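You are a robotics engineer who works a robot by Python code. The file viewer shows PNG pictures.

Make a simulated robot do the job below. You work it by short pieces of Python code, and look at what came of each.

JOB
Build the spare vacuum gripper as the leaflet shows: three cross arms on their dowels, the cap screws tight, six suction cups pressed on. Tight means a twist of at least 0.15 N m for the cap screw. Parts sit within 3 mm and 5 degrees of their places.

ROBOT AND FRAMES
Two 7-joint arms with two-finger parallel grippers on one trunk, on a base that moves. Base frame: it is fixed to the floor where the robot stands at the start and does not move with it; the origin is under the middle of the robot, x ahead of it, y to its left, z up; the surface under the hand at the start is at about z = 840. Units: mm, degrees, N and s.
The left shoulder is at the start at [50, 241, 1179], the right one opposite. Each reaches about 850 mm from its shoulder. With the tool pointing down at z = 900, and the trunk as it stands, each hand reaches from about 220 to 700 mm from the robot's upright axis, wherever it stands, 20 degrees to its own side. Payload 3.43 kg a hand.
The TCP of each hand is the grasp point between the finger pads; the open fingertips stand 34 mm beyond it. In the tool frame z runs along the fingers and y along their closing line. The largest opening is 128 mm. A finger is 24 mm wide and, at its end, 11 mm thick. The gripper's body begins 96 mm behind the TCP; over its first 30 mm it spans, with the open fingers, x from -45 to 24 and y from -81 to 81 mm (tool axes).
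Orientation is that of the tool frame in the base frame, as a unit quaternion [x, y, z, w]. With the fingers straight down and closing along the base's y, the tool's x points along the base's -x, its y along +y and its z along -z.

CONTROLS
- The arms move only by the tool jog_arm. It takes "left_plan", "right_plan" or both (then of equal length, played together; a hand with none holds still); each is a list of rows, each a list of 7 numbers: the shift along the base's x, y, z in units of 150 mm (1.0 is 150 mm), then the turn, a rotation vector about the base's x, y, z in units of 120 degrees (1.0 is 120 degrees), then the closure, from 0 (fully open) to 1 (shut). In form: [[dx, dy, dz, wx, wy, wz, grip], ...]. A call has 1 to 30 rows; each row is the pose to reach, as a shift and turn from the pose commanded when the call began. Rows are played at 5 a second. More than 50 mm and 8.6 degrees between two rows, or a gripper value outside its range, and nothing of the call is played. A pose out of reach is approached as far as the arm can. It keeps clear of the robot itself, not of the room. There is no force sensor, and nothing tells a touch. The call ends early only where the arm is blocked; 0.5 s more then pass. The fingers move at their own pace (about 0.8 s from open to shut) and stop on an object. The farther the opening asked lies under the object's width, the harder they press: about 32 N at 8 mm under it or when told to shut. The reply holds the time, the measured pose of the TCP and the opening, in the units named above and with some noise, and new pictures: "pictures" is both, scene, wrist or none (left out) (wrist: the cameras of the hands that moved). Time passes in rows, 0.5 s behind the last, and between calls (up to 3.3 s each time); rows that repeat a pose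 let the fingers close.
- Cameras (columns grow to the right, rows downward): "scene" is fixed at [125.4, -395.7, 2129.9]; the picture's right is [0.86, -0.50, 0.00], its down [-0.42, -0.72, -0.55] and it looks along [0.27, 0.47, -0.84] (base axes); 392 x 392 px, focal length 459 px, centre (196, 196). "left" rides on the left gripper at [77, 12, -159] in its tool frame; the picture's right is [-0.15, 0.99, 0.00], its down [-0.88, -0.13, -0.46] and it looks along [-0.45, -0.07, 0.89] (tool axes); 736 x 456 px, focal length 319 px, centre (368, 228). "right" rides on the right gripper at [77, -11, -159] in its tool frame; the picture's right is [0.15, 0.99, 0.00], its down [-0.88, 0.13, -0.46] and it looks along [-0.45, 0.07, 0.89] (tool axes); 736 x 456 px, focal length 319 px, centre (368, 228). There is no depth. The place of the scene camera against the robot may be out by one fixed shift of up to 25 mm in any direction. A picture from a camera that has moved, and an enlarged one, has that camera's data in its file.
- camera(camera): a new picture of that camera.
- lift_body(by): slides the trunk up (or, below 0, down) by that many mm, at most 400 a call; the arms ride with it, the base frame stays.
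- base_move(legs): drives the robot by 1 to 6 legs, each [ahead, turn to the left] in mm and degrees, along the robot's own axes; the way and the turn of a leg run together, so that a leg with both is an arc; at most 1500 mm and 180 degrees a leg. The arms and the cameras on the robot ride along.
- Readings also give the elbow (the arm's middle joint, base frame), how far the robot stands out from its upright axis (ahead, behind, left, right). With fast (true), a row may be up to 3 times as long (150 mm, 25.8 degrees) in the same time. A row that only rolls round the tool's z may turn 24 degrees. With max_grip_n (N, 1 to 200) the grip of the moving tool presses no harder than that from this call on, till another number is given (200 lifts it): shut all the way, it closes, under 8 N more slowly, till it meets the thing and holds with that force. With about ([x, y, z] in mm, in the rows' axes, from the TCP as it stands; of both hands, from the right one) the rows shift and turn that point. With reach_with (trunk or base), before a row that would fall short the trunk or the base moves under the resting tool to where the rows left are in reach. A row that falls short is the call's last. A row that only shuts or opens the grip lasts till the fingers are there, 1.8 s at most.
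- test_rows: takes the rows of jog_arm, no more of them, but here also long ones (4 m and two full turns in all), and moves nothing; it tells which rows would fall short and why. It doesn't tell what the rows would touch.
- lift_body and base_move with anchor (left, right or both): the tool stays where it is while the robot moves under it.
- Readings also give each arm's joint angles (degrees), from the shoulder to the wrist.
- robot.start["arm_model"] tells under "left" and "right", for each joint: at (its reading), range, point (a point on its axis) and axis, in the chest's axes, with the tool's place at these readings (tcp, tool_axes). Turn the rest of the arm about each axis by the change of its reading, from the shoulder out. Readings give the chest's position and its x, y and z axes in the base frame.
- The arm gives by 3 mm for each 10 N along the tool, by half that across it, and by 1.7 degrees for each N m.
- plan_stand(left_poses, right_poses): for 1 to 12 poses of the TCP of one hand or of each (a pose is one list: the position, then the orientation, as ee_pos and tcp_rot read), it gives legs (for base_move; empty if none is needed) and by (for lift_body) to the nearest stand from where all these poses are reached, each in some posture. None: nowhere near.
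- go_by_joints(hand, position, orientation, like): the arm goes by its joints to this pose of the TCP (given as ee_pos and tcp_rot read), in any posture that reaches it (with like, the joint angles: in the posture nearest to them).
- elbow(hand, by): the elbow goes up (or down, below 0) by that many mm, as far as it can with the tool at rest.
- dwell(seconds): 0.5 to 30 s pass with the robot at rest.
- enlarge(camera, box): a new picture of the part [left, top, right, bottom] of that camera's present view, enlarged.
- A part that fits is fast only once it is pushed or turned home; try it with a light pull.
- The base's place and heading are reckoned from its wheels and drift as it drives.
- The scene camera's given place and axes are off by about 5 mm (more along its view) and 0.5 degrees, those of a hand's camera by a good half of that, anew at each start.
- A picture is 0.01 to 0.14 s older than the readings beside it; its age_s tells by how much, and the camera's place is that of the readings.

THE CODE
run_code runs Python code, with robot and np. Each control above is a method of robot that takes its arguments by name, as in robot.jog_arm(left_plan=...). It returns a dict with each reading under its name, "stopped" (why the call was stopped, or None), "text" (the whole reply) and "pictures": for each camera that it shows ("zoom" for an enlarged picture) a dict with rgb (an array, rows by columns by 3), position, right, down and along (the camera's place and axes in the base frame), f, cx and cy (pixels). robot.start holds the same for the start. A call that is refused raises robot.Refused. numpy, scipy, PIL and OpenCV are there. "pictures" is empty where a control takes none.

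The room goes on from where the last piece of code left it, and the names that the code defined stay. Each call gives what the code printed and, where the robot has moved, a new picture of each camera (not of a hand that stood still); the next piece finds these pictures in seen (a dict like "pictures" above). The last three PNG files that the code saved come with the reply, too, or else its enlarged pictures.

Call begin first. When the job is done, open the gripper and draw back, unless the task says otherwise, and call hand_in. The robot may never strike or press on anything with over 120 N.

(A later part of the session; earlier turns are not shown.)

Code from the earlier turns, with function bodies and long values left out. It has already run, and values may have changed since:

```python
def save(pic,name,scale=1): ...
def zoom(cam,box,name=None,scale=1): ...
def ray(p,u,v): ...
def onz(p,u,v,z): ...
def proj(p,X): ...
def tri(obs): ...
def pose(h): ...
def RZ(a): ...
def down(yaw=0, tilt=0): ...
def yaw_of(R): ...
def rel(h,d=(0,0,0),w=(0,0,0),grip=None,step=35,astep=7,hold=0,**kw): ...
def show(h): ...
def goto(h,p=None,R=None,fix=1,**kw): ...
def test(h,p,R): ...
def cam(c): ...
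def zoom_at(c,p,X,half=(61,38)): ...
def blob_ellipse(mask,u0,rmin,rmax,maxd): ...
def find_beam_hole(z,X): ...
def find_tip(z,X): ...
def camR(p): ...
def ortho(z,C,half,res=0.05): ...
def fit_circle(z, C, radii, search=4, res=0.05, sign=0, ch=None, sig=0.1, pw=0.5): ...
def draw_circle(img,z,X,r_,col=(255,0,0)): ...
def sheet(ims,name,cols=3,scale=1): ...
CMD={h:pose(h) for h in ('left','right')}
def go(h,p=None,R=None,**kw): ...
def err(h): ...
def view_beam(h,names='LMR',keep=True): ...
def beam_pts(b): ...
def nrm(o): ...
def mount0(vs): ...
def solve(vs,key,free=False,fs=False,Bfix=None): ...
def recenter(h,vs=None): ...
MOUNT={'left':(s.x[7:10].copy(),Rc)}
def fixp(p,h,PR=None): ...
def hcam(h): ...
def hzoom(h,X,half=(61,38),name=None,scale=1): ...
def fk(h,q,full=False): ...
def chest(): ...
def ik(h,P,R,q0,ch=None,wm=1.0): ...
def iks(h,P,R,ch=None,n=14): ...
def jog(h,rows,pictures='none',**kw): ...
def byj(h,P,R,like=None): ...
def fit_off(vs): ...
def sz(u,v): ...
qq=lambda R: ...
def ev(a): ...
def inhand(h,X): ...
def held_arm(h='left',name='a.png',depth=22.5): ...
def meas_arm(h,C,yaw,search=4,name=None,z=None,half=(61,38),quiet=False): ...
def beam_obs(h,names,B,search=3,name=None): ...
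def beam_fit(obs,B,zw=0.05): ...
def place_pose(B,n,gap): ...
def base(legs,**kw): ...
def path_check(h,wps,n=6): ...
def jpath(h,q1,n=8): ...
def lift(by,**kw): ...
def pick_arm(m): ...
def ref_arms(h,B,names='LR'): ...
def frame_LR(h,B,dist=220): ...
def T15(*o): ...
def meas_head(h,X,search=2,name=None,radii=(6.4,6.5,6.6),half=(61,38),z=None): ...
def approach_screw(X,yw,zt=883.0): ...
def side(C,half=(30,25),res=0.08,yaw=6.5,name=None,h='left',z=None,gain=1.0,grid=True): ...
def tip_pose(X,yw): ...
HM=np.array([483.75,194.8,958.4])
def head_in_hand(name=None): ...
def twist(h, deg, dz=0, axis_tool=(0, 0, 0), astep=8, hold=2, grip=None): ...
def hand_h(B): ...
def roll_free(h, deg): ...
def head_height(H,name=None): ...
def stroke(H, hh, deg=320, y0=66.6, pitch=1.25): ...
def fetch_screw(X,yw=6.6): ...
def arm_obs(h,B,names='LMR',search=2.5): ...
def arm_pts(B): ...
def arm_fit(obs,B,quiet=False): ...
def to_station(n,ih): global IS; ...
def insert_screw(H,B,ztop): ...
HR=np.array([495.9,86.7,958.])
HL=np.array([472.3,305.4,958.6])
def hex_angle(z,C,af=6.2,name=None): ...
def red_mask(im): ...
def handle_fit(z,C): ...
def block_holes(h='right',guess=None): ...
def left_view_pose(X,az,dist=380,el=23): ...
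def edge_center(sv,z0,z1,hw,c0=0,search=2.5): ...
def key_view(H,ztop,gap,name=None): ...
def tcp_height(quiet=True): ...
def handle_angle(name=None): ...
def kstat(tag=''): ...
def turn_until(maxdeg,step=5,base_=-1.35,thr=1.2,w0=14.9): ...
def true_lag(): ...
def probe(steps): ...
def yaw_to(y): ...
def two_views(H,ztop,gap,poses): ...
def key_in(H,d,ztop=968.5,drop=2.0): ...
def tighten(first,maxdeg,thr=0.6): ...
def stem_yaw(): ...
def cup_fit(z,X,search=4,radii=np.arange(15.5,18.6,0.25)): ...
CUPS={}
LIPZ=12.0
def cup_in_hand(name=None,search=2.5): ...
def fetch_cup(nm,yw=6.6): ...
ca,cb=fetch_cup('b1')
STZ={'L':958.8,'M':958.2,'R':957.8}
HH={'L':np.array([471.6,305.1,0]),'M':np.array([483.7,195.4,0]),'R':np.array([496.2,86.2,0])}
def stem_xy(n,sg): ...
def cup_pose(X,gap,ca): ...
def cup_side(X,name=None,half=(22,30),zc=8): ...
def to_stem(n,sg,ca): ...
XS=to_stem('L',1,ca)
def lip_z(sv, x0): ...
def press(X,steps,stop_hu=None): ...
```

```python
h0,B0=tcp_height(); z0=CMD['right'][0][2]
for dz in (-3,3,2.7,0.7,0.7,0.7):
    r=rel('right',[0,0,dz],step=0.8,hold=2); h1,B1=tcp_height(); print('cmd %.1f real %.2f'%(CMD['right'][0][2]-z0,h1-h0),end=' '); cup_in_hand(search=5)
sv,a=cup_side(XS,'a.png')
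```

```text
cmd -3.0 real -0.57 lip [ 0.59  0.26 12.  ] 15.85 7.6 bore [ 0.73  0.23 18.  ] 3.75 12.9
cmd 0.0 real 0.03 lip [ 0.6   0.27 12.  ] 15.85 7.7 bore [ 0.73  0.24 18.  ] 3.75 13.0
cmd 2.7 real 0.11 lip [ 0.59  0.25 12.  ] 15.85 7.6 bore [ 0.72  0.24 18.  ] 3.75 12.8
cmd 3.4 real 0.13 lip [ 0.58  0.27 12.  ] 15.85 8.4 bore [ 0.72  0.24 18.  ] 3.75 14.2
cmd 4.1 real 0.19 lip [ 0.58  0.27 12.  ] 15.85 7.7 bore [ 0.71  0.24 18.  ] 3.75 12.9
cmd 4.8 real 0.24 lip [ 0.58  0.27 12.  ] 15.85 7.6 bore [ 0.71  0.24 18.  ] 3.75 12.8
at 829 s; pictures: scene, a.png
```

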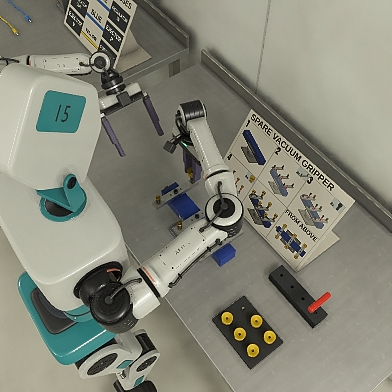

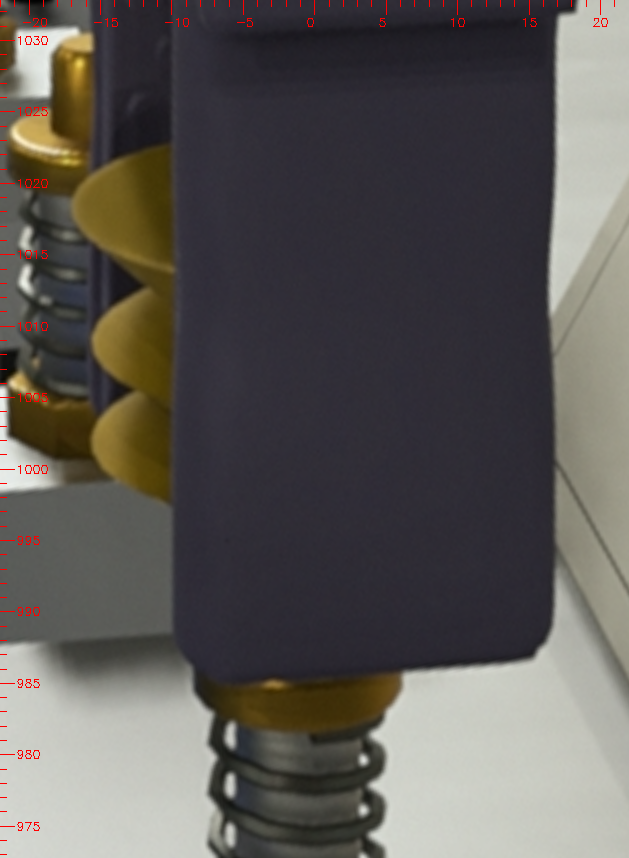

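```python
r=rel('right',[0,0,-4.5],step=1,hold=1); r=rel('right',[0,0,2.2],step=1,hold=1)
r=rel('right',grip=0.66,hold=3); r=rel('right',[0,0,57],step=10,hold=1)
sv,a=cup_side(XS,'c.png')
ca,cb=fetch_cup('b2')
XS=to_stem('M',1,ca)
```

```text
[ 482.32 -135.95  880.3 ] 16.0 11.970166
lip [ 0.36 -0.53 12.  ] 16.0 12.4 bore [ 0.53 -0.56 18.  ] 3.75 14.4
lip [-0.27  0.33 12.  ] 15.85 12.4 bore [-0.09  0.3  18.  ] 3.75 14.9
w 30.1
lip [-0.3   0.26 12.  ] 15.85 10.6 bore [-0.13  0.23 18.  ] 3.75 13.4
w 30.1 [ 0.64 -1.   -0.1  -0.11 -0.12  0.05] [81.7, 80.4, -82.4, 118.7, -91.6, 90.1, -143.4]
lip [-0.26  0.27 12.  ] 15.85 9.3 bore [-0.11  0.23 18.  ] 3.75 14.4
stem tip [547.69 202.1  994.2 ] 2.7 6.1 collar [547.39 202.27 985.6 ] 7.3 11.2 expected [547.28 202.76 994.2 ]
right [ 547.7  200.7 1040.5] yaw 6.7 toolz [0.002, 0.0, -1.0] w 30.1 J [97.5, 17.9, -86.9, 88.3, -83.2, 95.6, -110.5]
at 856 s; pictures: scene, right, c.png, b.png, a.png
```

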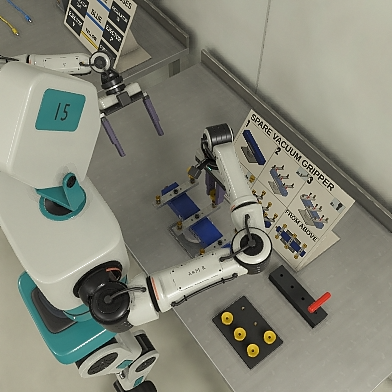

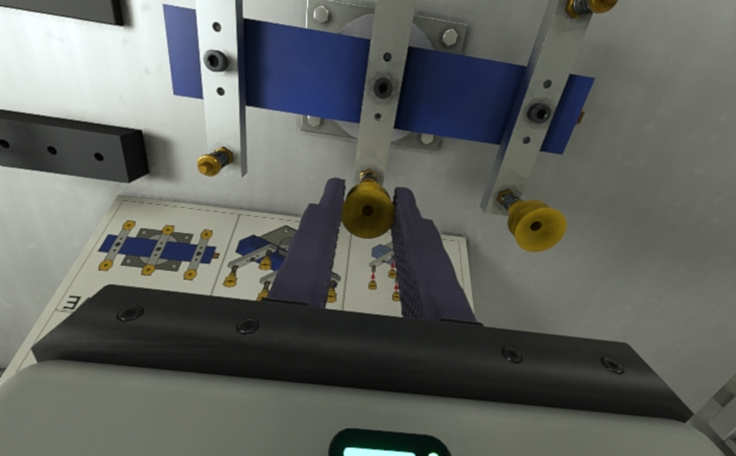

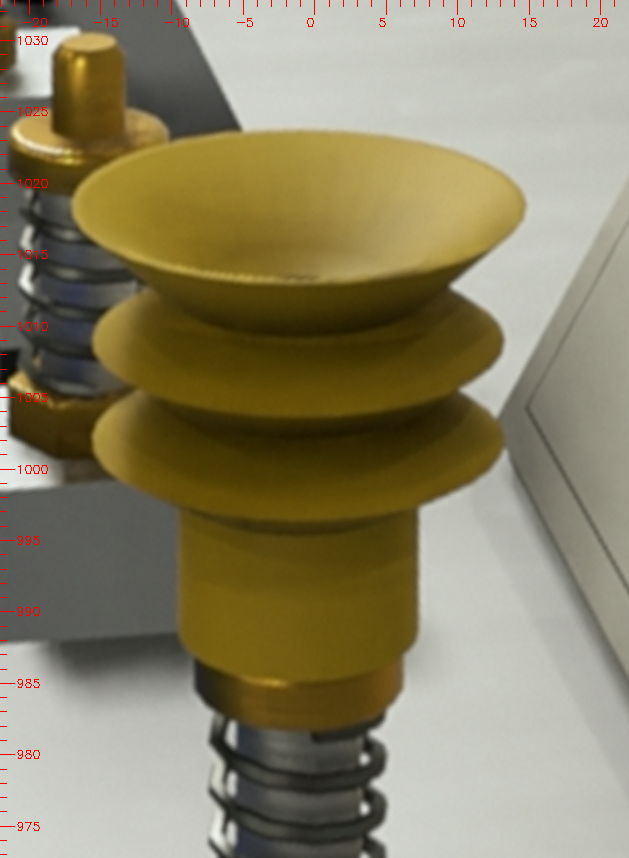

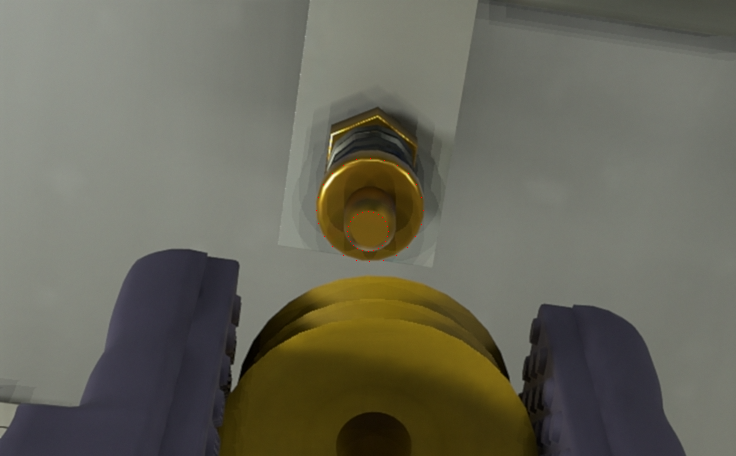

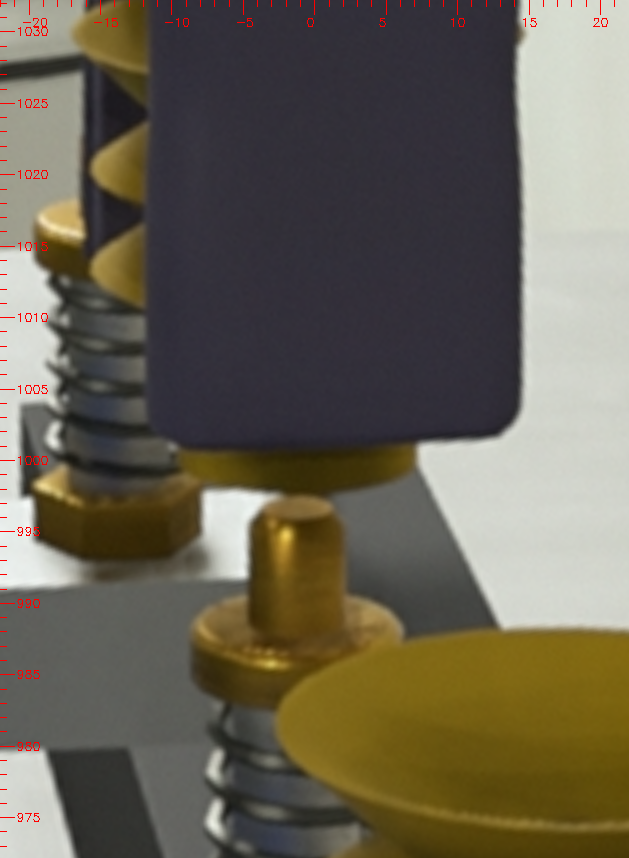

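```python
def seat(X,gap,d=(0,0)):
    if np.hypot(*d)>0: rel('right',[d[0],d[1],-1],step=1,hold=2); gap-=1
    o=press(X,[gap+1,2,2,2,2,2,2],stop_hu=2.5); c,real=o[-1]; held=c-real
    print('travel %.1f expected %.1f'%(real,gap+8.1))
    if abs(real-gap-8.1)>1.5: cup_side(X,'a.png'); print('NOT SEATED?'); return False
    h0,B0=tcp_height(); zn=CMD['right'][0][2]+held
    for zz in (-6,-2,0.5,1.9,-2.5):
        r=go('right',[*CMD['right'][0][:2],zn+zz],step=0.8,hold=2); h1,B1=tcp_height(); print('   load %.1f real %.2f'%(zz,h1-h0))
        if zz==1.9: ok=(h1-h0)<0.8
    r=go('right',[*CMD['right'][0][:2],zn],step=1,hold=1)
    r=rel('right',grip=0.66,hold=3); r=rel('right',[0,0,57],step=10,hold=1)
    cup_side(X,'c.png'); print('holds',ok); return ok
ok=seat(XS,3.6)
if ok:
    ca,cb=fetch_cup('b3'); XS=to_stem('R',1,ca)
```

```text
arms [483.65 195.38 943.93   6.59] ['L-', 'L+', 'M-', 'M+', 'R-', 'R+'] rms 0.219
cmd 4.6 real 4.28 held 0.32 [ 0.18 -0.03] w 30.1 lip [-0.26  0.26 12.  ] 15.85 8.3 bore [-0.13  0.23 18.  ] 3.75 13.3
cmd 6.6 real 6.24 held 0.36 [0.15 0.06] w 30.1 lip [-0.27  0.28 12.  ] 15.85 8.1 bore [-0.13  0.25 18.  ] 3.75 13.0
cmd 8.6 real 8.35 held 0.25 [0.2  0.14] w 30.1 lip [-0.27  0.27 12.  ] 15.85 8.0 bore [-0.13  0.24 18.  ] 3.75 12.9
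cmd 10.6 real 10.51 held 0.09 [0.22 0.14] w 30.1 lip [-0.27  0.26 12.  ] 15.85 8.0 bore [-0.13  0.23 18.  ] 3.75 13.1
cmd 12.6 real 11.10 held 1.50 [ 0.26 -0.37] w 30.1 lip [-0.27  0.28 12.  ] 15.85 8.2 bore [-0.15  0.24 18.  ] 3.75 13.2
cmd 14.6 real 11.24 held 3.36 [ 0.16 -0.4 ] w 30.1 lip [-0.27  0.28 12.  ] 15.85 8.5 bore [-0.14  0.25 18.  ] 3.75 13.3
travel 11.2 expected 11.7
   load -6.0 real 0.98
   load -2.0 real -0.02
   load 0.5 real 0.18
   load 1.9 real 0.27
   load -2.5 real 0.05
holds True
[ 488.85 -191.29  880.3 ] 16.0 11.149497
lip [ 0.16  0.02 12.  ] 16.0 12.4 bore [ 0.34 -0.02 18.  ] 3.75 14.7
w 30.2
lip [ 0.1   0.29 12.  ] 16.0 9.3 bore [ 0.29  0.28 18.  ] 3.75 12.6
w 30.2 [ 0.25 -1.01  1.4   0.12 -0.11  0.05] [81.5, 85.5, -82.7, 112.7, -91.0, 89.1, -154.5]
lip [ 0.13  0.32 12.  ] 15.85 8.6 bore [ 0.29  0.28 18.  ] 3.75 14.0
stem tip [559.59  94.47 993.8 ] 2.6 6.3 collar [559.88  94.59 985.2 ] 7.3 11.5 expected [559.78  93.56 993.8 ]
right [ 560.1   95.1 1040. ] yaw 6.7 toolz [0.002, 0.002, -1.0] w 30.2 J [94.4, 35.5, -83.9, 97.5, -85.3, 98.0, -119.0]
at 894 s; pictures: scene, right, c.png, b.png, a.png
```

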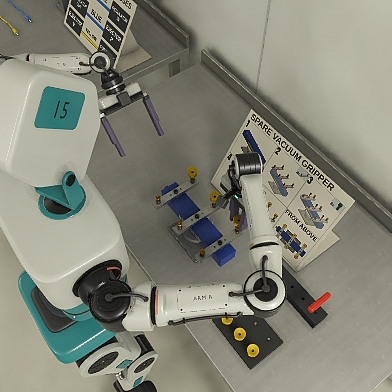

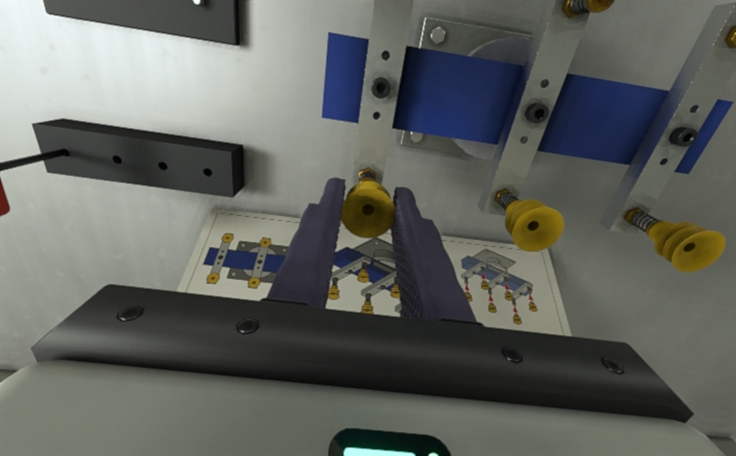

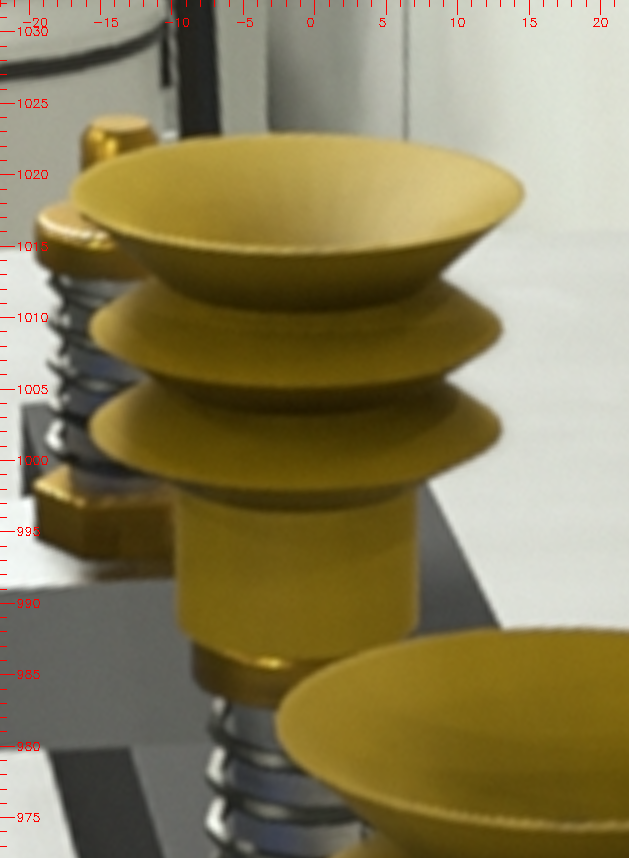

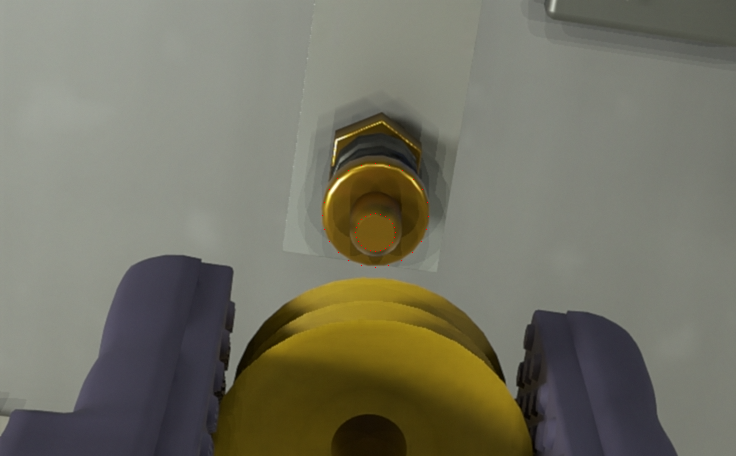

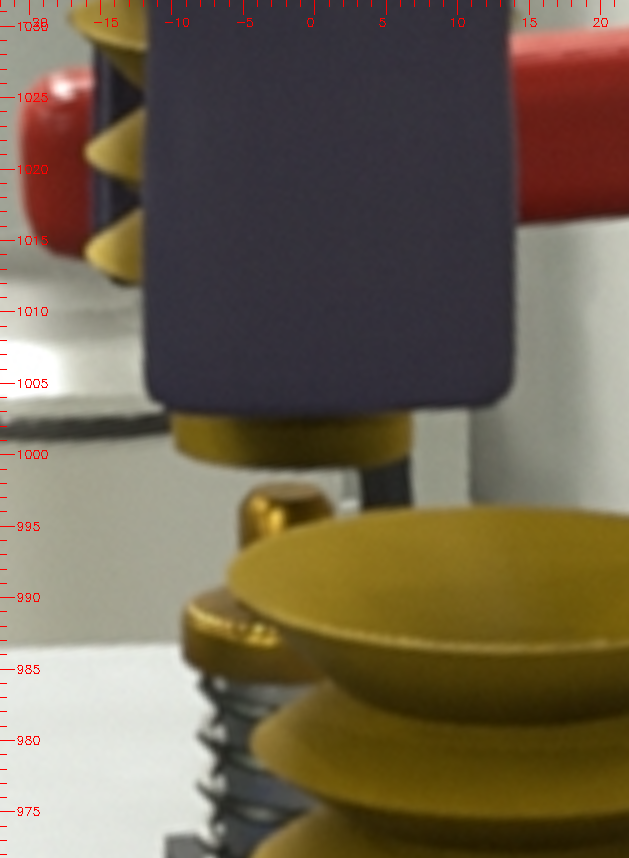

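```python
ok=seat(XS,3.6,(-0.3,0))
if ok:
    ca,cb=fetch_cup('a1'); XS=to_stem('R',-1,ca)
```

```text
arms [482.95 195.68 943.97   6.56] ['L-', 'L+', 'M-', 'M+', 'R-', 'R+'] rms 0.232
cmd 3.6 real 3.10 held 0.50 [0.   0.06] w 30.2 lip [ 0.14  0.3  12.  ] 15.85 8.5 bore [ 0.28  0.28 18.  ] 3.75 13.7
cmd 5.6 real 5.48 held 0.12 [ 0.5  -0.06] w 30.2 lip [ 0.13  0.29 12.  ] 15.85 8.3 bore [ 0.28  0.28 18.  ] 3.75 13.4
cmd 7.6 real 6.86 held 0.74 [ 0.41 -0.05] w 30.2 lip [ 0.13  0.3  12.  ] 15.85 8.0 bore [ 0.27  0.28 18.  ] 3.75 13.1
cmd 9.6 real 9.05 held 0.55 [ 0.42 -0.04] w 30.2 lip [ 0.13  0.3  12.  ] 15.85 8.2 bore [ 0.27  0.28 18.  ] 3.75 13.6
cmd 11.6 real 10.12 held 1.48 [ 0.31 -0.05] w 30.2 lip [ 0.13  0.31 12.  ] 15.85 8.4 bore [ 0.25  0.28 18.  ] 3.75 13.2
cmd 13.6 real 11.00 held 2.60 [0.2 0.4] w 30.2 lip [ 0.13  0.3  12.  ] 15.85 8.2 bore [ 0.26  0.28 18.  ] 3.75 12.8
travel 11.0 expected 10.7
   load -6.0 real 0.98
   load -2.0 real -0.02
   load 0.5 real 0.19
   load 1.9 real 0.13
   load -2.5 real 0.16
holds True
[416.53 -88.19 880.3 ] 16.0 11.907555
lip [ 0.53 -1.27 12.  ] 16.0 13.1 bore [ 0.73 -1.28 18.  ] 3.75 14.0
lip [ 0.11  0.96 12.  ] 16.0 13.6 bore [ 0.32  0.93 18.  ] 3.75 15.1
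w 30.1
lip [-0.    0.31 12.  ] 15.85 10.0 bore [ 0.21  0.33 18.  ] 3.75 11.7
w 30.1 [-0.89 -1.11  0.2  -0.11 -0.01  0.05] [78.3, 82.7, -80.5, 135.1, -92.6, 89.6, -129.2]
lip [ 0.01  0.3  12.  ] 15.85 9.8 bore [ 0.23  0.33 18.  ] 3.75 16.0
stem tip [432.61  79.08 993.8 ] 2.5 8.1 collar [432.65  79.16 985.2 ] 7.3 9.0 expected [432.62  78.84 993.8 ]
right [ 430.2   78.7 1040.6] yaw 6.7 toolz [0.0, -0.002, -1.0] w 30.1 J [94.4, 44.9, -80.3, 126.8, -79.9, 98.4, -98.7]
at 932 s; pictures: scene, right, c.png, b.png, a.png
```

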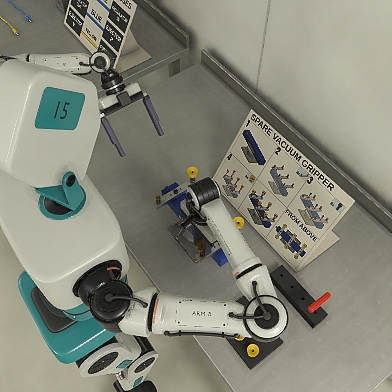

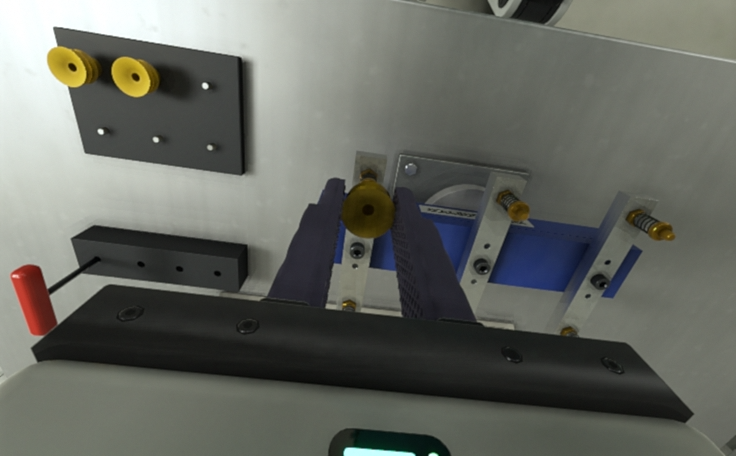

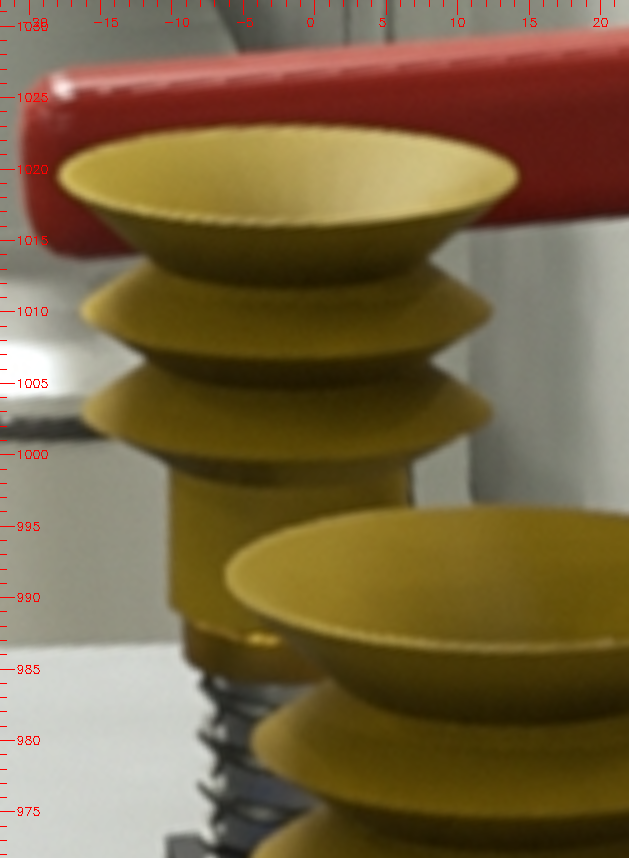

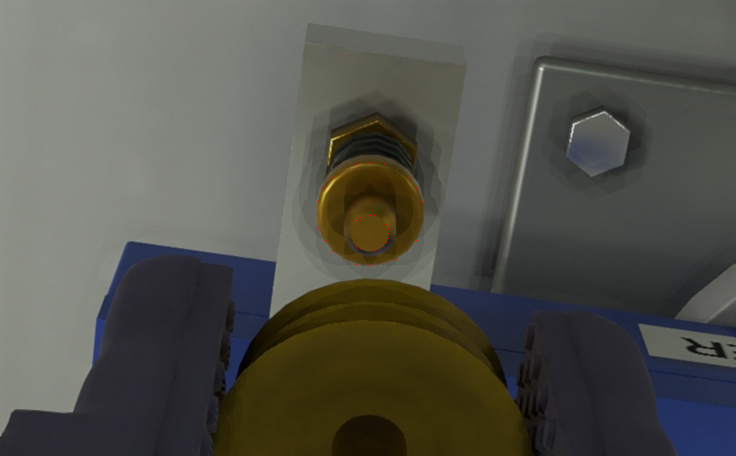

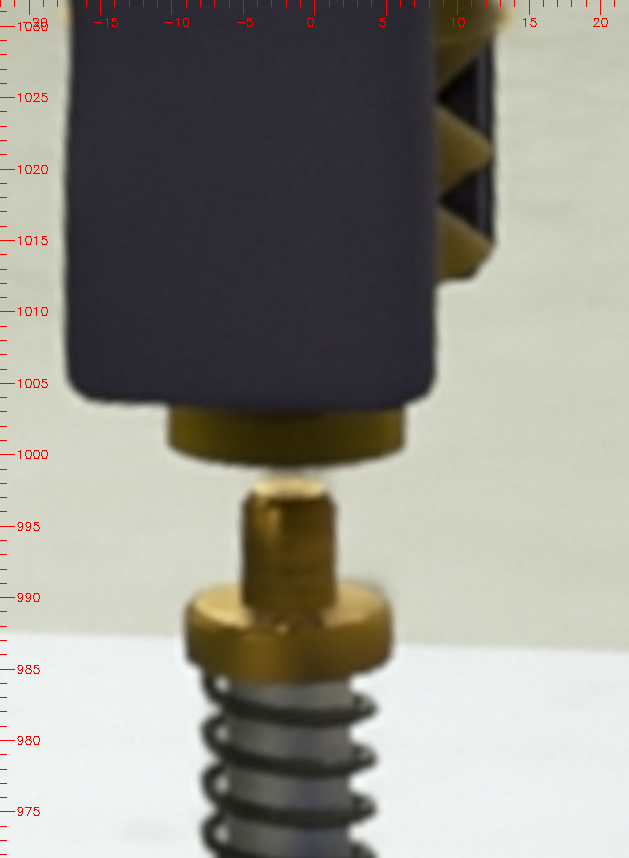

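```python
ok=seat(XS,3.4)
if ok:
    ca,cb=fetch_cup('a2'); XS=to_stem('M',-1,ca)
```

```text
arms [483.51 196.28 944.11   6.49] ['L-', 'L+', 'M-', 'M+', 'R+'] rms 0.260
cmd 4.4 real 4.17 held 0.23 [-0.31  0.08] w 30.1 lip [-0.    0.33 12.  ] 15.85 9.0 bore [ 0.21  0.33 18.  ] 3.75 14.2
cmd 6.4 real 6.29 held 0.11 [-0.51 -0.3 ] w 30.1 lip [ 0.    0.32 12.  ] 15.85 9.7 bore [ 0.21  0.33 18.  ] 3.75 15.1
cmd 8.4 real 8.19 held 0.21 [-0.43 -0.3 ] w 30.1 lip [ 0.    0.33 12.  ] 15.85 9.1 bore [ 0.21  0.33 18.  ] 3.75 14.7
cmd 10.4 real 9.71 held 0.69 [-0.39 -0.24] w 30.1 lip [ 0.01  0.35 12.  ] 15.85 8.9 bore [ 0.21  0.33 18.  ] 3.75 14.4
cmd 12.4 real 12.13 held 0.27 [-0.58  0.15] w 30.1 lip [ 0.01  0.33 12.  ] 15.85 9.3 bore [ 0.18  0.34 18.  ] 3.75 13.8
cmd 14.4 real 12.34 held 2.06 [-0.75  0.19] w 30.1 lip [ 0.01  0.33 12.  ] 15.85 9.3 bore [ 0.18  0.33 18.  ] 3.75 14.0
cmd 16.4 real 13.70 held 2.70 [-1.16 -1.37] w 30.1 lip [ 0.01  0.32 12.  ] 15.85 9.5 bore [ 0.19  0.32 18.  ] 3.75 14.7
travel 13.7 expected 11.5
NOT SEATED?
at 940 s; pictures: scene, right, a.png
```

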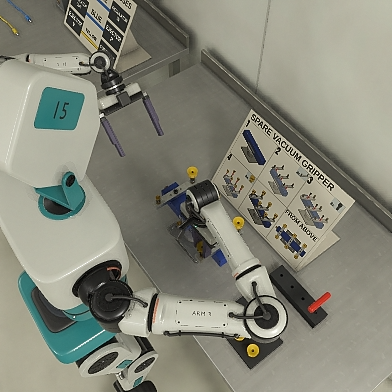

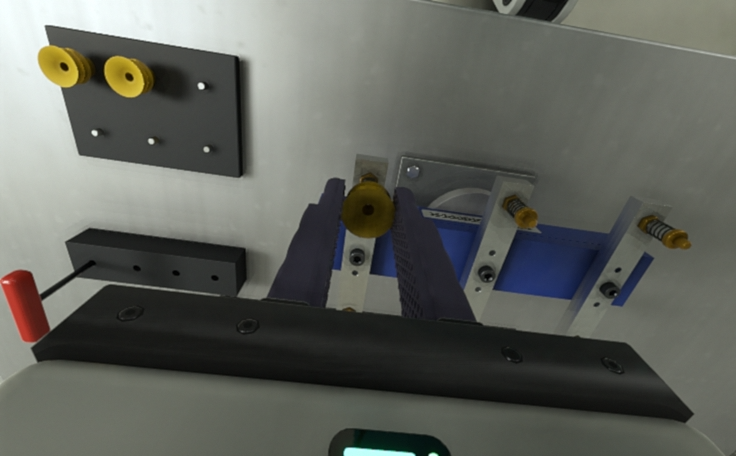

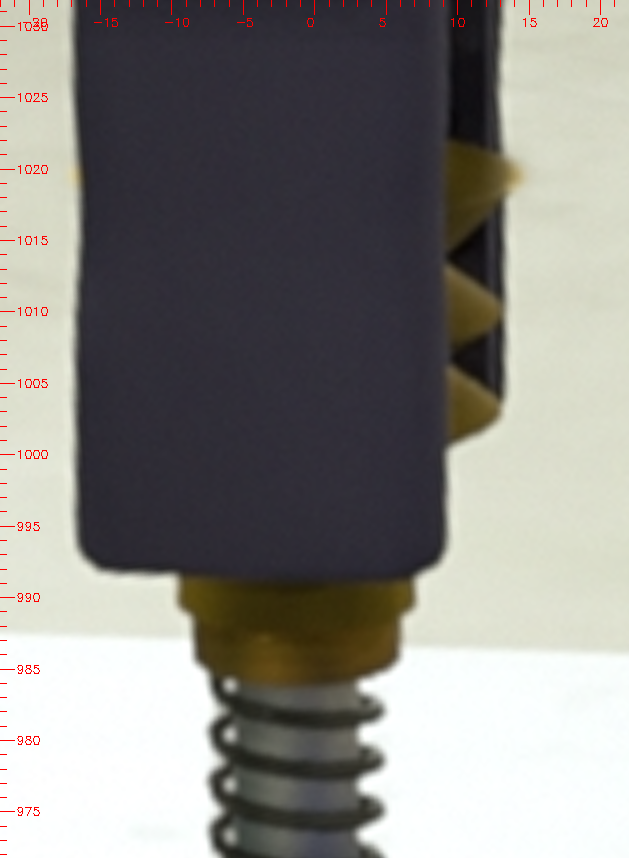

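```python
def finish(X,zn):
    hs=[]
    for zz in (-6,-2,0.5,1.9,-2.5):
        r=go('right',[*CMD['right'][0][:2],zn+zz],step=0.8,hold=2); h1,B1=tcp_height(); hs.append(h1); print('   load %.1f height %.2f reading %.1f'%(zz,h1,r['right_ee_pos'][2]))
        if zz==1.9: cup_side(X,'b.png')
    ok=hs[3]-hs[1]<0.9
    r=go('right',[*CMD['right'][0][:2],zn],step=1,hold=1)
    r=rel('right',grip=0.66,hold=3); r=rel('right',[0,0,57],step=10,hold=1)
    cup_side(X,'c.png'); print('holds',ok); return ok
ok=finish(XS,CMD['right'][0][2]+4.7)
if ok:
    ca,cb=fetch_cup('a2'); XS=to_stem('M',-1,ca)
```

```text
load -6.0 height 63.75 reading 1029.6
   load -2.0 height 68.54 reading 1029.6
   load 0.5 height 68.98 reading 1029.7
   load 1.9 height 68.96 reading 1029.7
   load -2.5 height 69.11 reading 1029.6
holds True
[ 423.38 -143.95  880.3 ] 16.0 12.867763
lip [ 0.68  0.05 12.  ] 16.0 13.6 bore [ 0.87  0.02 18.  ] 3.75 13.9
lip [ 0.63 -0.07 12.  ] 16.0 12.7 bore [ 0.8 -0.1 18. ] 3.75 13.0
w 30.3
lip [ 0.19  0.36 12.  ] 16.0 10.5 bore [ 0.39  0.32 18.  ] 3.75 11.7
w 30.3 [ 0.07 -0.54  1.2   0.09  0.35  0.05] [76.5, 90.6, -78.2, 130.1, -90.8, 88.8, -142.1]
lip [ 0.19  0.35 12.  ] 16.0 10.3 bore [ 0.4   0.32 18.  ] 3.75 16.6
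stem tip [420.85 187.15 994.2 ] 2.5 10.8 collar [420.9  187.16 985.6 ] 7.3 10.0 expected [420.12 188.04 994.2 ]
right [ 420.5  186.7 1040.4] yaw 6.7 toolz [0.002, 0.004, -1.0] w 30.3 J [97.3, 23.4, -83.4, 116.7, -79.8, 95.2, -87.3]
at 971 s; pictures: scene, right, c.png, b.png, a.png
```

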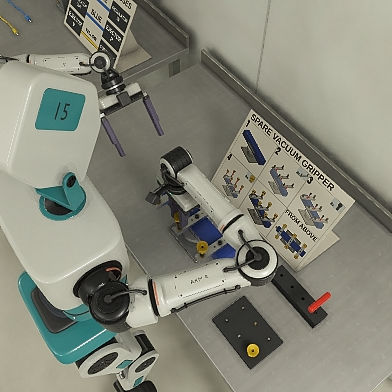

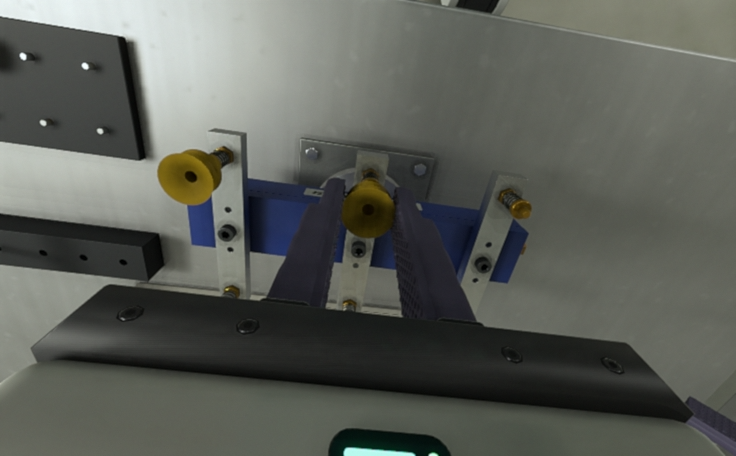

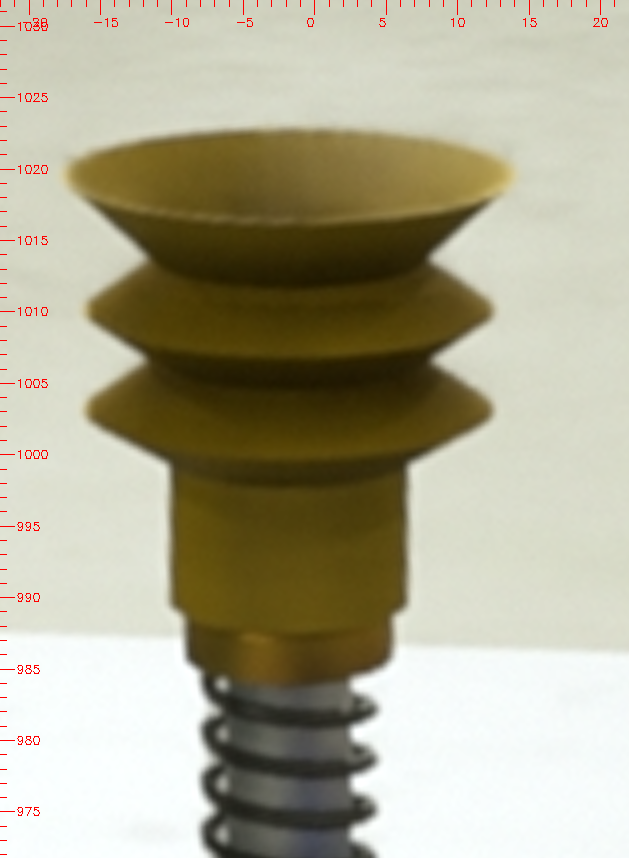

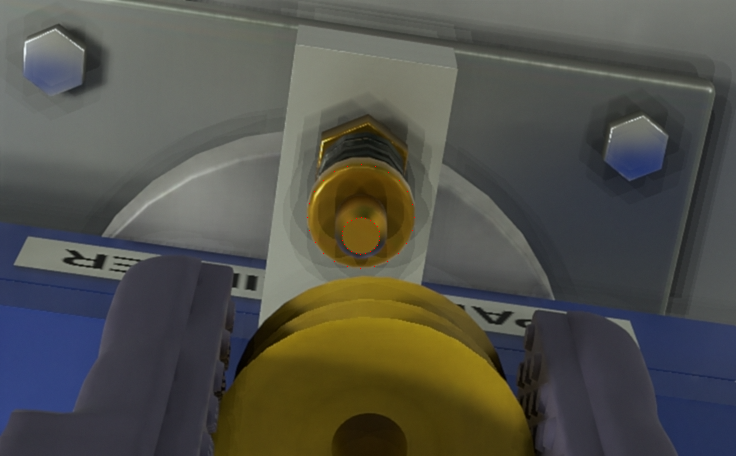

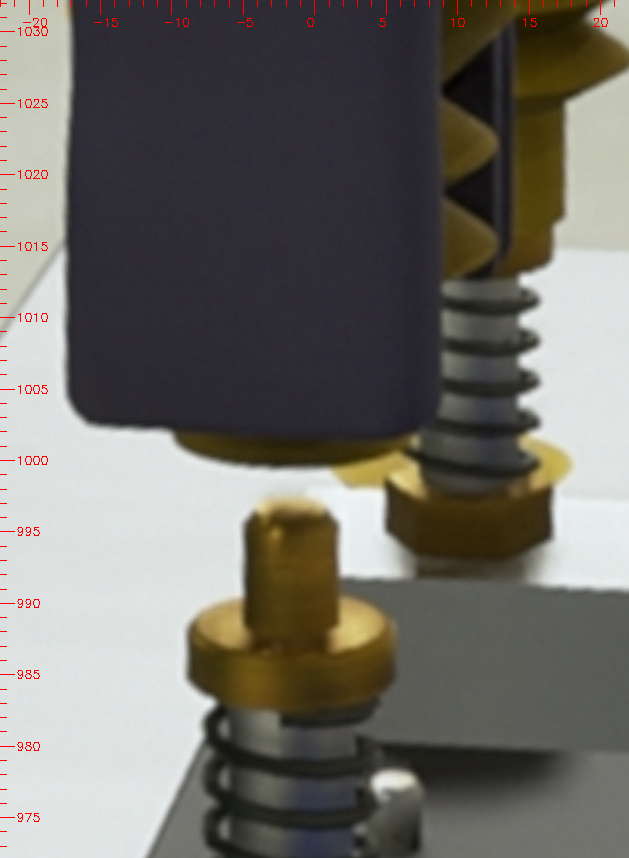

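```python
def seat2(X,gap,d=(0,0)):
    if np.hypot(*d)>0: rel('right',[d[0],d[1],-1],step=1,hold=2); gap-=1
    z0=CMD['right'][0][2]; o=press(X,[gap+1,2.5,2.5,2.1,1.5],stop_hu=3); c,real=o[-1]
    print('travel %.1f expected %.1f'%(real,gap+8.1),err('right'))
    if abs(real-gap-8.1)>1.6: cup_side(X,'a.png'); print('CHECK'); return False
    return finish(X,z0-gap-8.1)
ok=seat2(XS,5.2)
if ok:
    ca,cb=fetch_cup('a3'); XS=to_stem('L',-1,ca)
```

```text
arms [483.72 196.   943.46   6.66] ['L-', 'L+', 'M+', 'R-', 'R+'] rms 0.118
cmd 6.2 real 5.31 held 0.89 [-0.05 -0.68] w 30.3 lip [ 0.2   0.36 12.  ] 16.0 10.2 bore [ 0.37  0.33 18.  ] 3.75 14.9
cmd 8.7 real 7.94 held 0.76 [ 0.22 -1.06] w 30.3 lip [ 0.2   0.39 12.  ] 16.0 9.7 bore [ 0.37  0.34 18.  ] 3.75 14.3
cmd 11.2 real 10.25 held 0.95 [ 0.09 -1.13] w 30.3 lip [ 0.2  0.4 12. ] 16.0 10.0 bore [ 0.37  0.36 18.  ] 3.75 14.7
cmd 13.3 real 12.54 held 0.76 [ 0.11 -1.39] w 30.3 lip [ 0.2   0.39 12.  ] 16.0 9.9 bore [ 0.35  0.37 18.  ] 3.75 13.0
cmd 14.8 real 12.46 held 2.34 [ 0.02 -1.39] w 29.5 lip [ 0.2   0.39 12.  ] 16.0 10.2 bore [ 0.36  0.37 18.  ] 3.75 13.5
travel 12.5 expected 13.3 [0.32 1.28 3.4  0.23 0.01 0.17]
   load -6.0 height 62.55 reading 1027.8
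   load -2.0 height 69.40 reading 1027.8
   load 0.5 height 69.27 reading 1027.8
   load 1.9 height 69.24 reading 1027.8
   load -2.5 height 69.31 reading 1027.8
holds True
[ 429.14 -198.14  880.3 ] 16.0 12.030402
lip [ 0.21 -0.21 12.  ] 16.0 13.8 bore [ 0.41 -0.26 18.  ] 3.75 14.8
w 30.3
lip [ 0.13  0.31 12.  ] 16.0 10.4 bore [ 0.35  0.28 18.  ] 3.75 11.6
w 30.3 [-0.44 -0.16  0.3   0.12 -0.11  0.28] [76.0, 96.5, -78.2, 124.0, -89.8, 87.2, -154.0]
lip [ 0.14  0.32 12.  ] 16.0 10.1 bore [ 0.35  0.29 18.  ] 3.75 15.9
stem tip [406.61 297.79 994.8 ] 2.5 10.0 collar [406.65 297.85 986.2 ] 7.3 10.3 expected [408.02 297.74 994.8 ]
right [ 407.6  296.2 1040.5] yaw 6.9 toolz [0.002, 0.002, -1.0] w 30.3 J [100.3, 2.5, -86.2, 99.9, -79.2, 92.2, -83.7]
at 1010 s; pictures: scene, right, c.png, b.png, a.png
```

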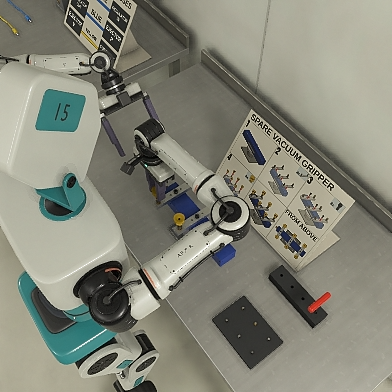

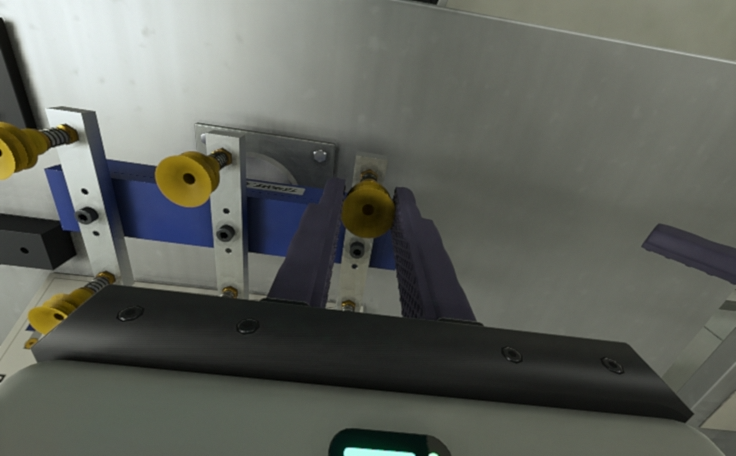

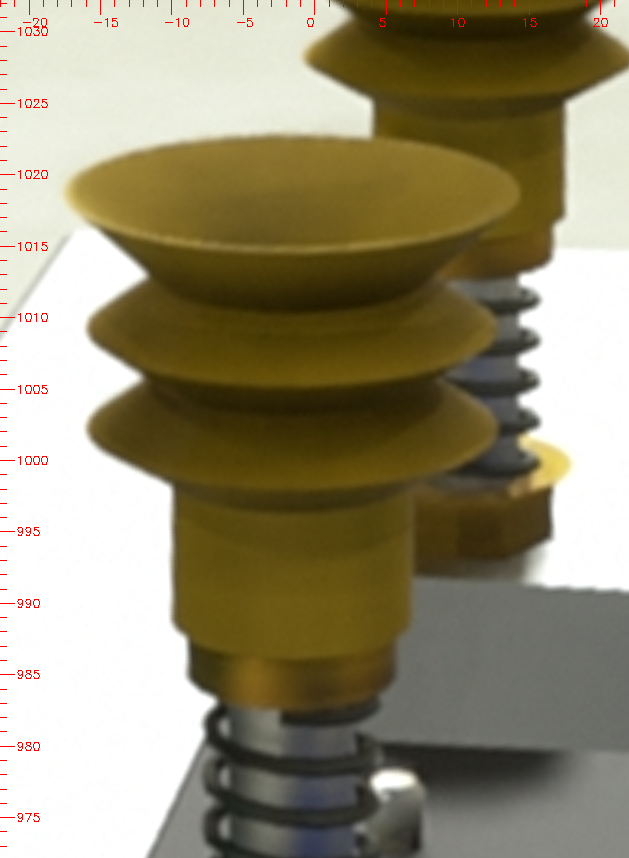

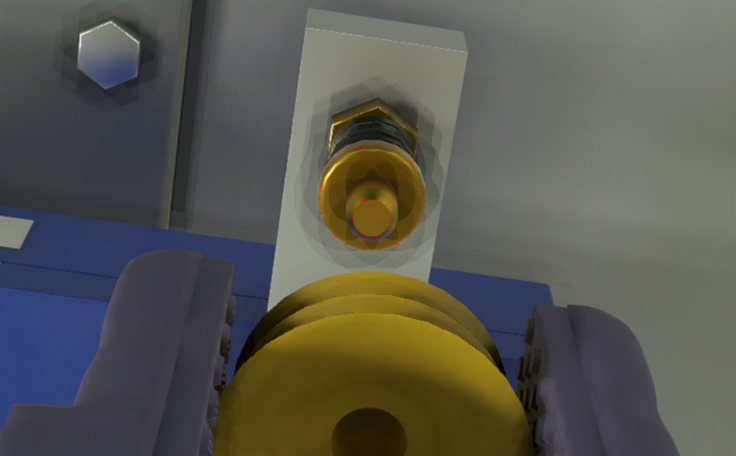

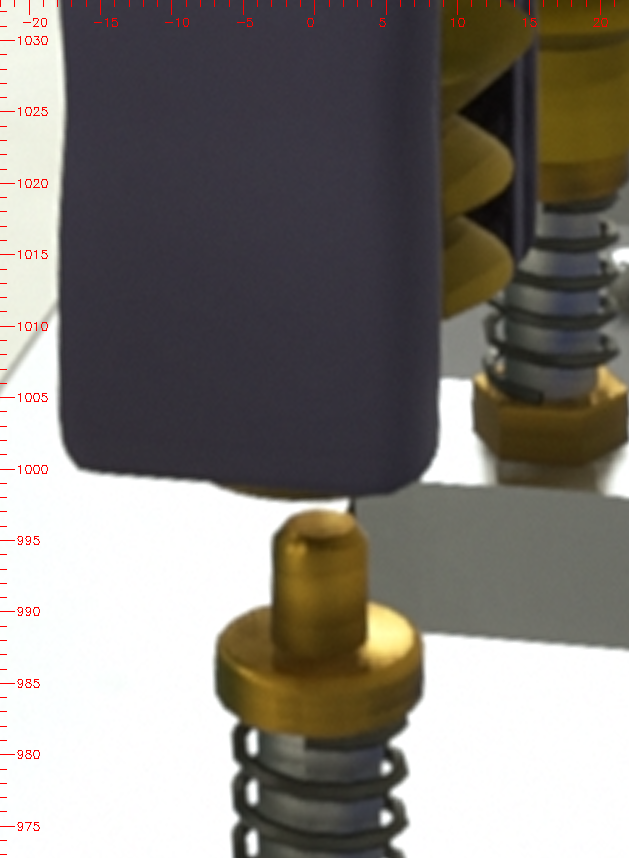

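```python
ok=seat2(XS,4.6,(0.75,0.0))
```

```text
arms [483.07 196.01 943.74   6.54] ['L+', 'M-', 'M+', 'R-', 'R+'] rms 0.170
cmd 4.6 real 4.70 held -0.10 [ 0.54 -0.29] w 30.3 lip [ 0.13  0.32 12.  ] 16.0 9.6 bore [ 0.31  0.29 18.  ] 3.75 14.3
cmd 7.1 real 6.86 held 0.24 [ 0.41 -0.43] w 30.3 lip [ 0.13  0.32 12.  ] 16.0 9.5 bore [ 0.31  0.29 18.  ] 3.75 14.2
cmd 9.6 real 9.54 held 0.06 [ 0.41 -0.45] w 30.3 lip [ 0.13  0.32 12.  ] 16.0 9.3 bore [ 0.31  0.29 18.  ] 3.75 14.0
cmd 11.7 real 11.68 held 0.02 [ 0.36 -0.4 ] w 30.3 lip [ 0.13  0.32 12.  ] 16.0 9.8 bore [ 0.33  0.29 18.  ] 3.75 12.7
cmd 13.2 real 10.64 held 2.56 [ 0.32 -0.33] w 30.3 lip [ 0.13  0.33 12.  ] 16.0 9.6 bore [ 0.28  0.3  18.  ] 3.75 13.4
travel 10.6 expected 11.7 [ 1.37 -0.89  3.2  -0.11 -0.01  0.28]
   load -6.0 height 63.75 reading 1028.7
   load -2.0 height 70.35 reading 1028.8
   load 0.5 height 70.10 reading 1028.8
   load 1.9 height 70.06 reading 1028.8
   load -2.5 height 69.99 reading 1028.8
holds True
at 1028 s; pictures: scene, right, b.png, c.png
```

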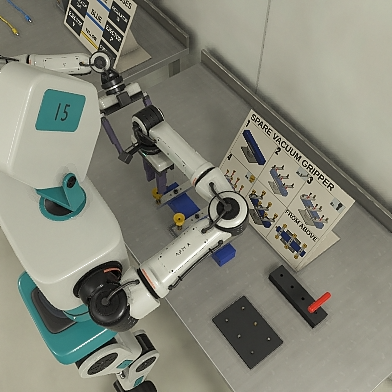

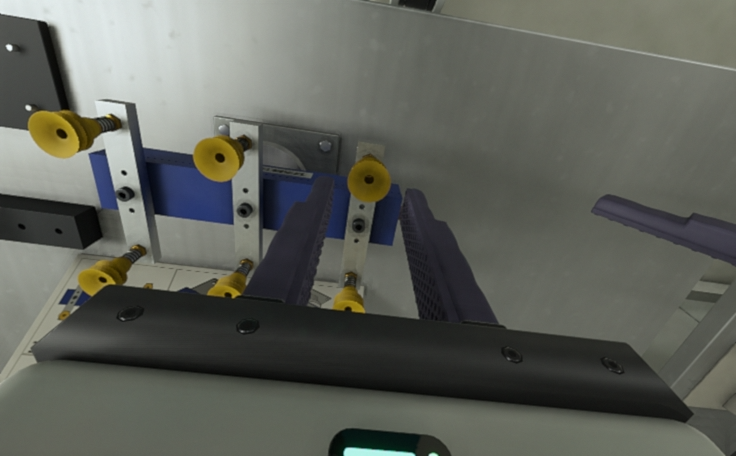

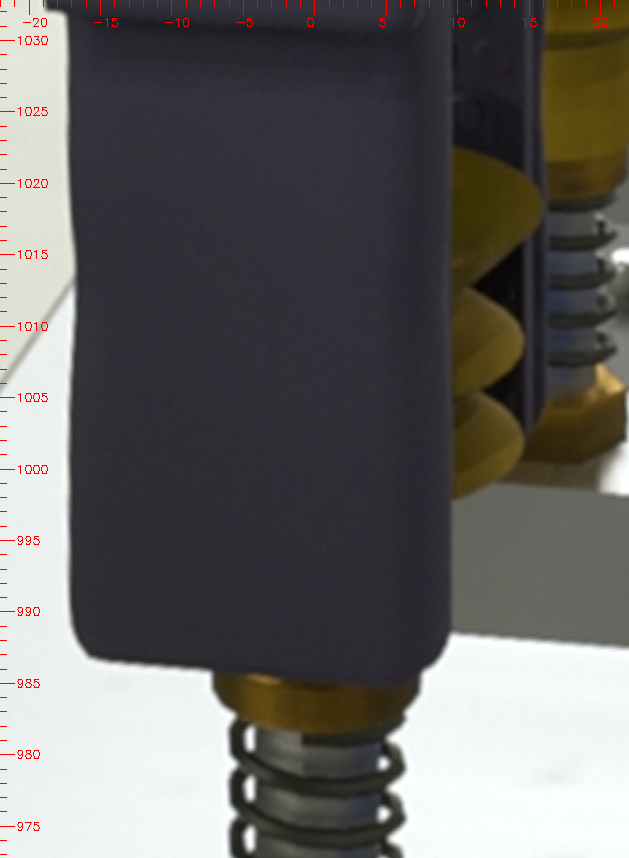

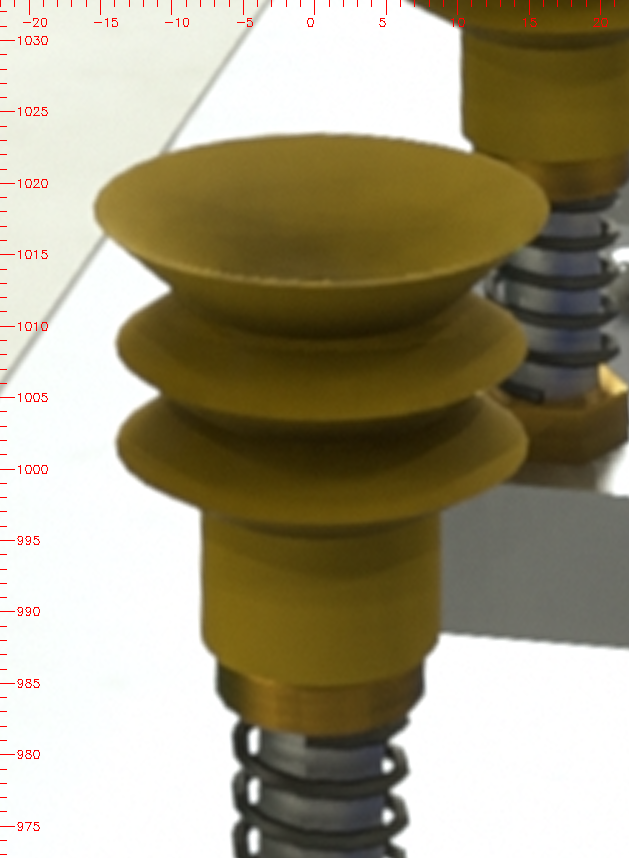

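```python
r=go('right',[*CMD['right'][0][:2],1100],step=20,grip=0.3); ims=[]
for n,H,ex in (('L',HL,47.7),('M',HM,9.7),('R',HR,7.4)):
    R=down(6.6); off=R.apply([75.6,-11.3,0]); r=go('right',[H[0]-off[0],H[1]-off[1],1100],R,step=25,hold=2); assert not r['stopped']
    f=meas_head('right',[H[0],H[1],965.6],2.5); o,vis=hex_angle(f['z'],f['X']); print(n,'hex %.1f expected %.1f'%(o[0][0],ex)); ims.append(vis)
sheet(ims,'a.png',3)
r=go('right',[480,-140,1105],down(0),step=25,grip=0.0,hold=2); show('right')
for H in (HL,HM,HR): print(head_height(H))
z=hzoom('left',[483,195,975],(110,68),'b.png',1.5)
```

```text
L hex 54.9 expected 47.7
M hex 18.4 expected 9.7
R hex 16.3 expected 7.4
right [ 479.9 -139.  1106.7] yaw 0.2 toolz [0.002, -0.002, -1.0] w 127.8 J [103.9, 75.9, -78.3, 112.6, -76.7, 111.7, -135.5]
(np.float64(7.9500000000000455), np.float64(-0.70000000000001), 118, [204, 190])
(np.float64(7.725000000000136), np.float64(-0.3250000000000064), 49, [136, 128])
(np.float64(8.07500000000016), np.float64(0.25000000000000355), 102, [115, 147])
at 1036 s; pictures: scene, right, a.png, b.png
```

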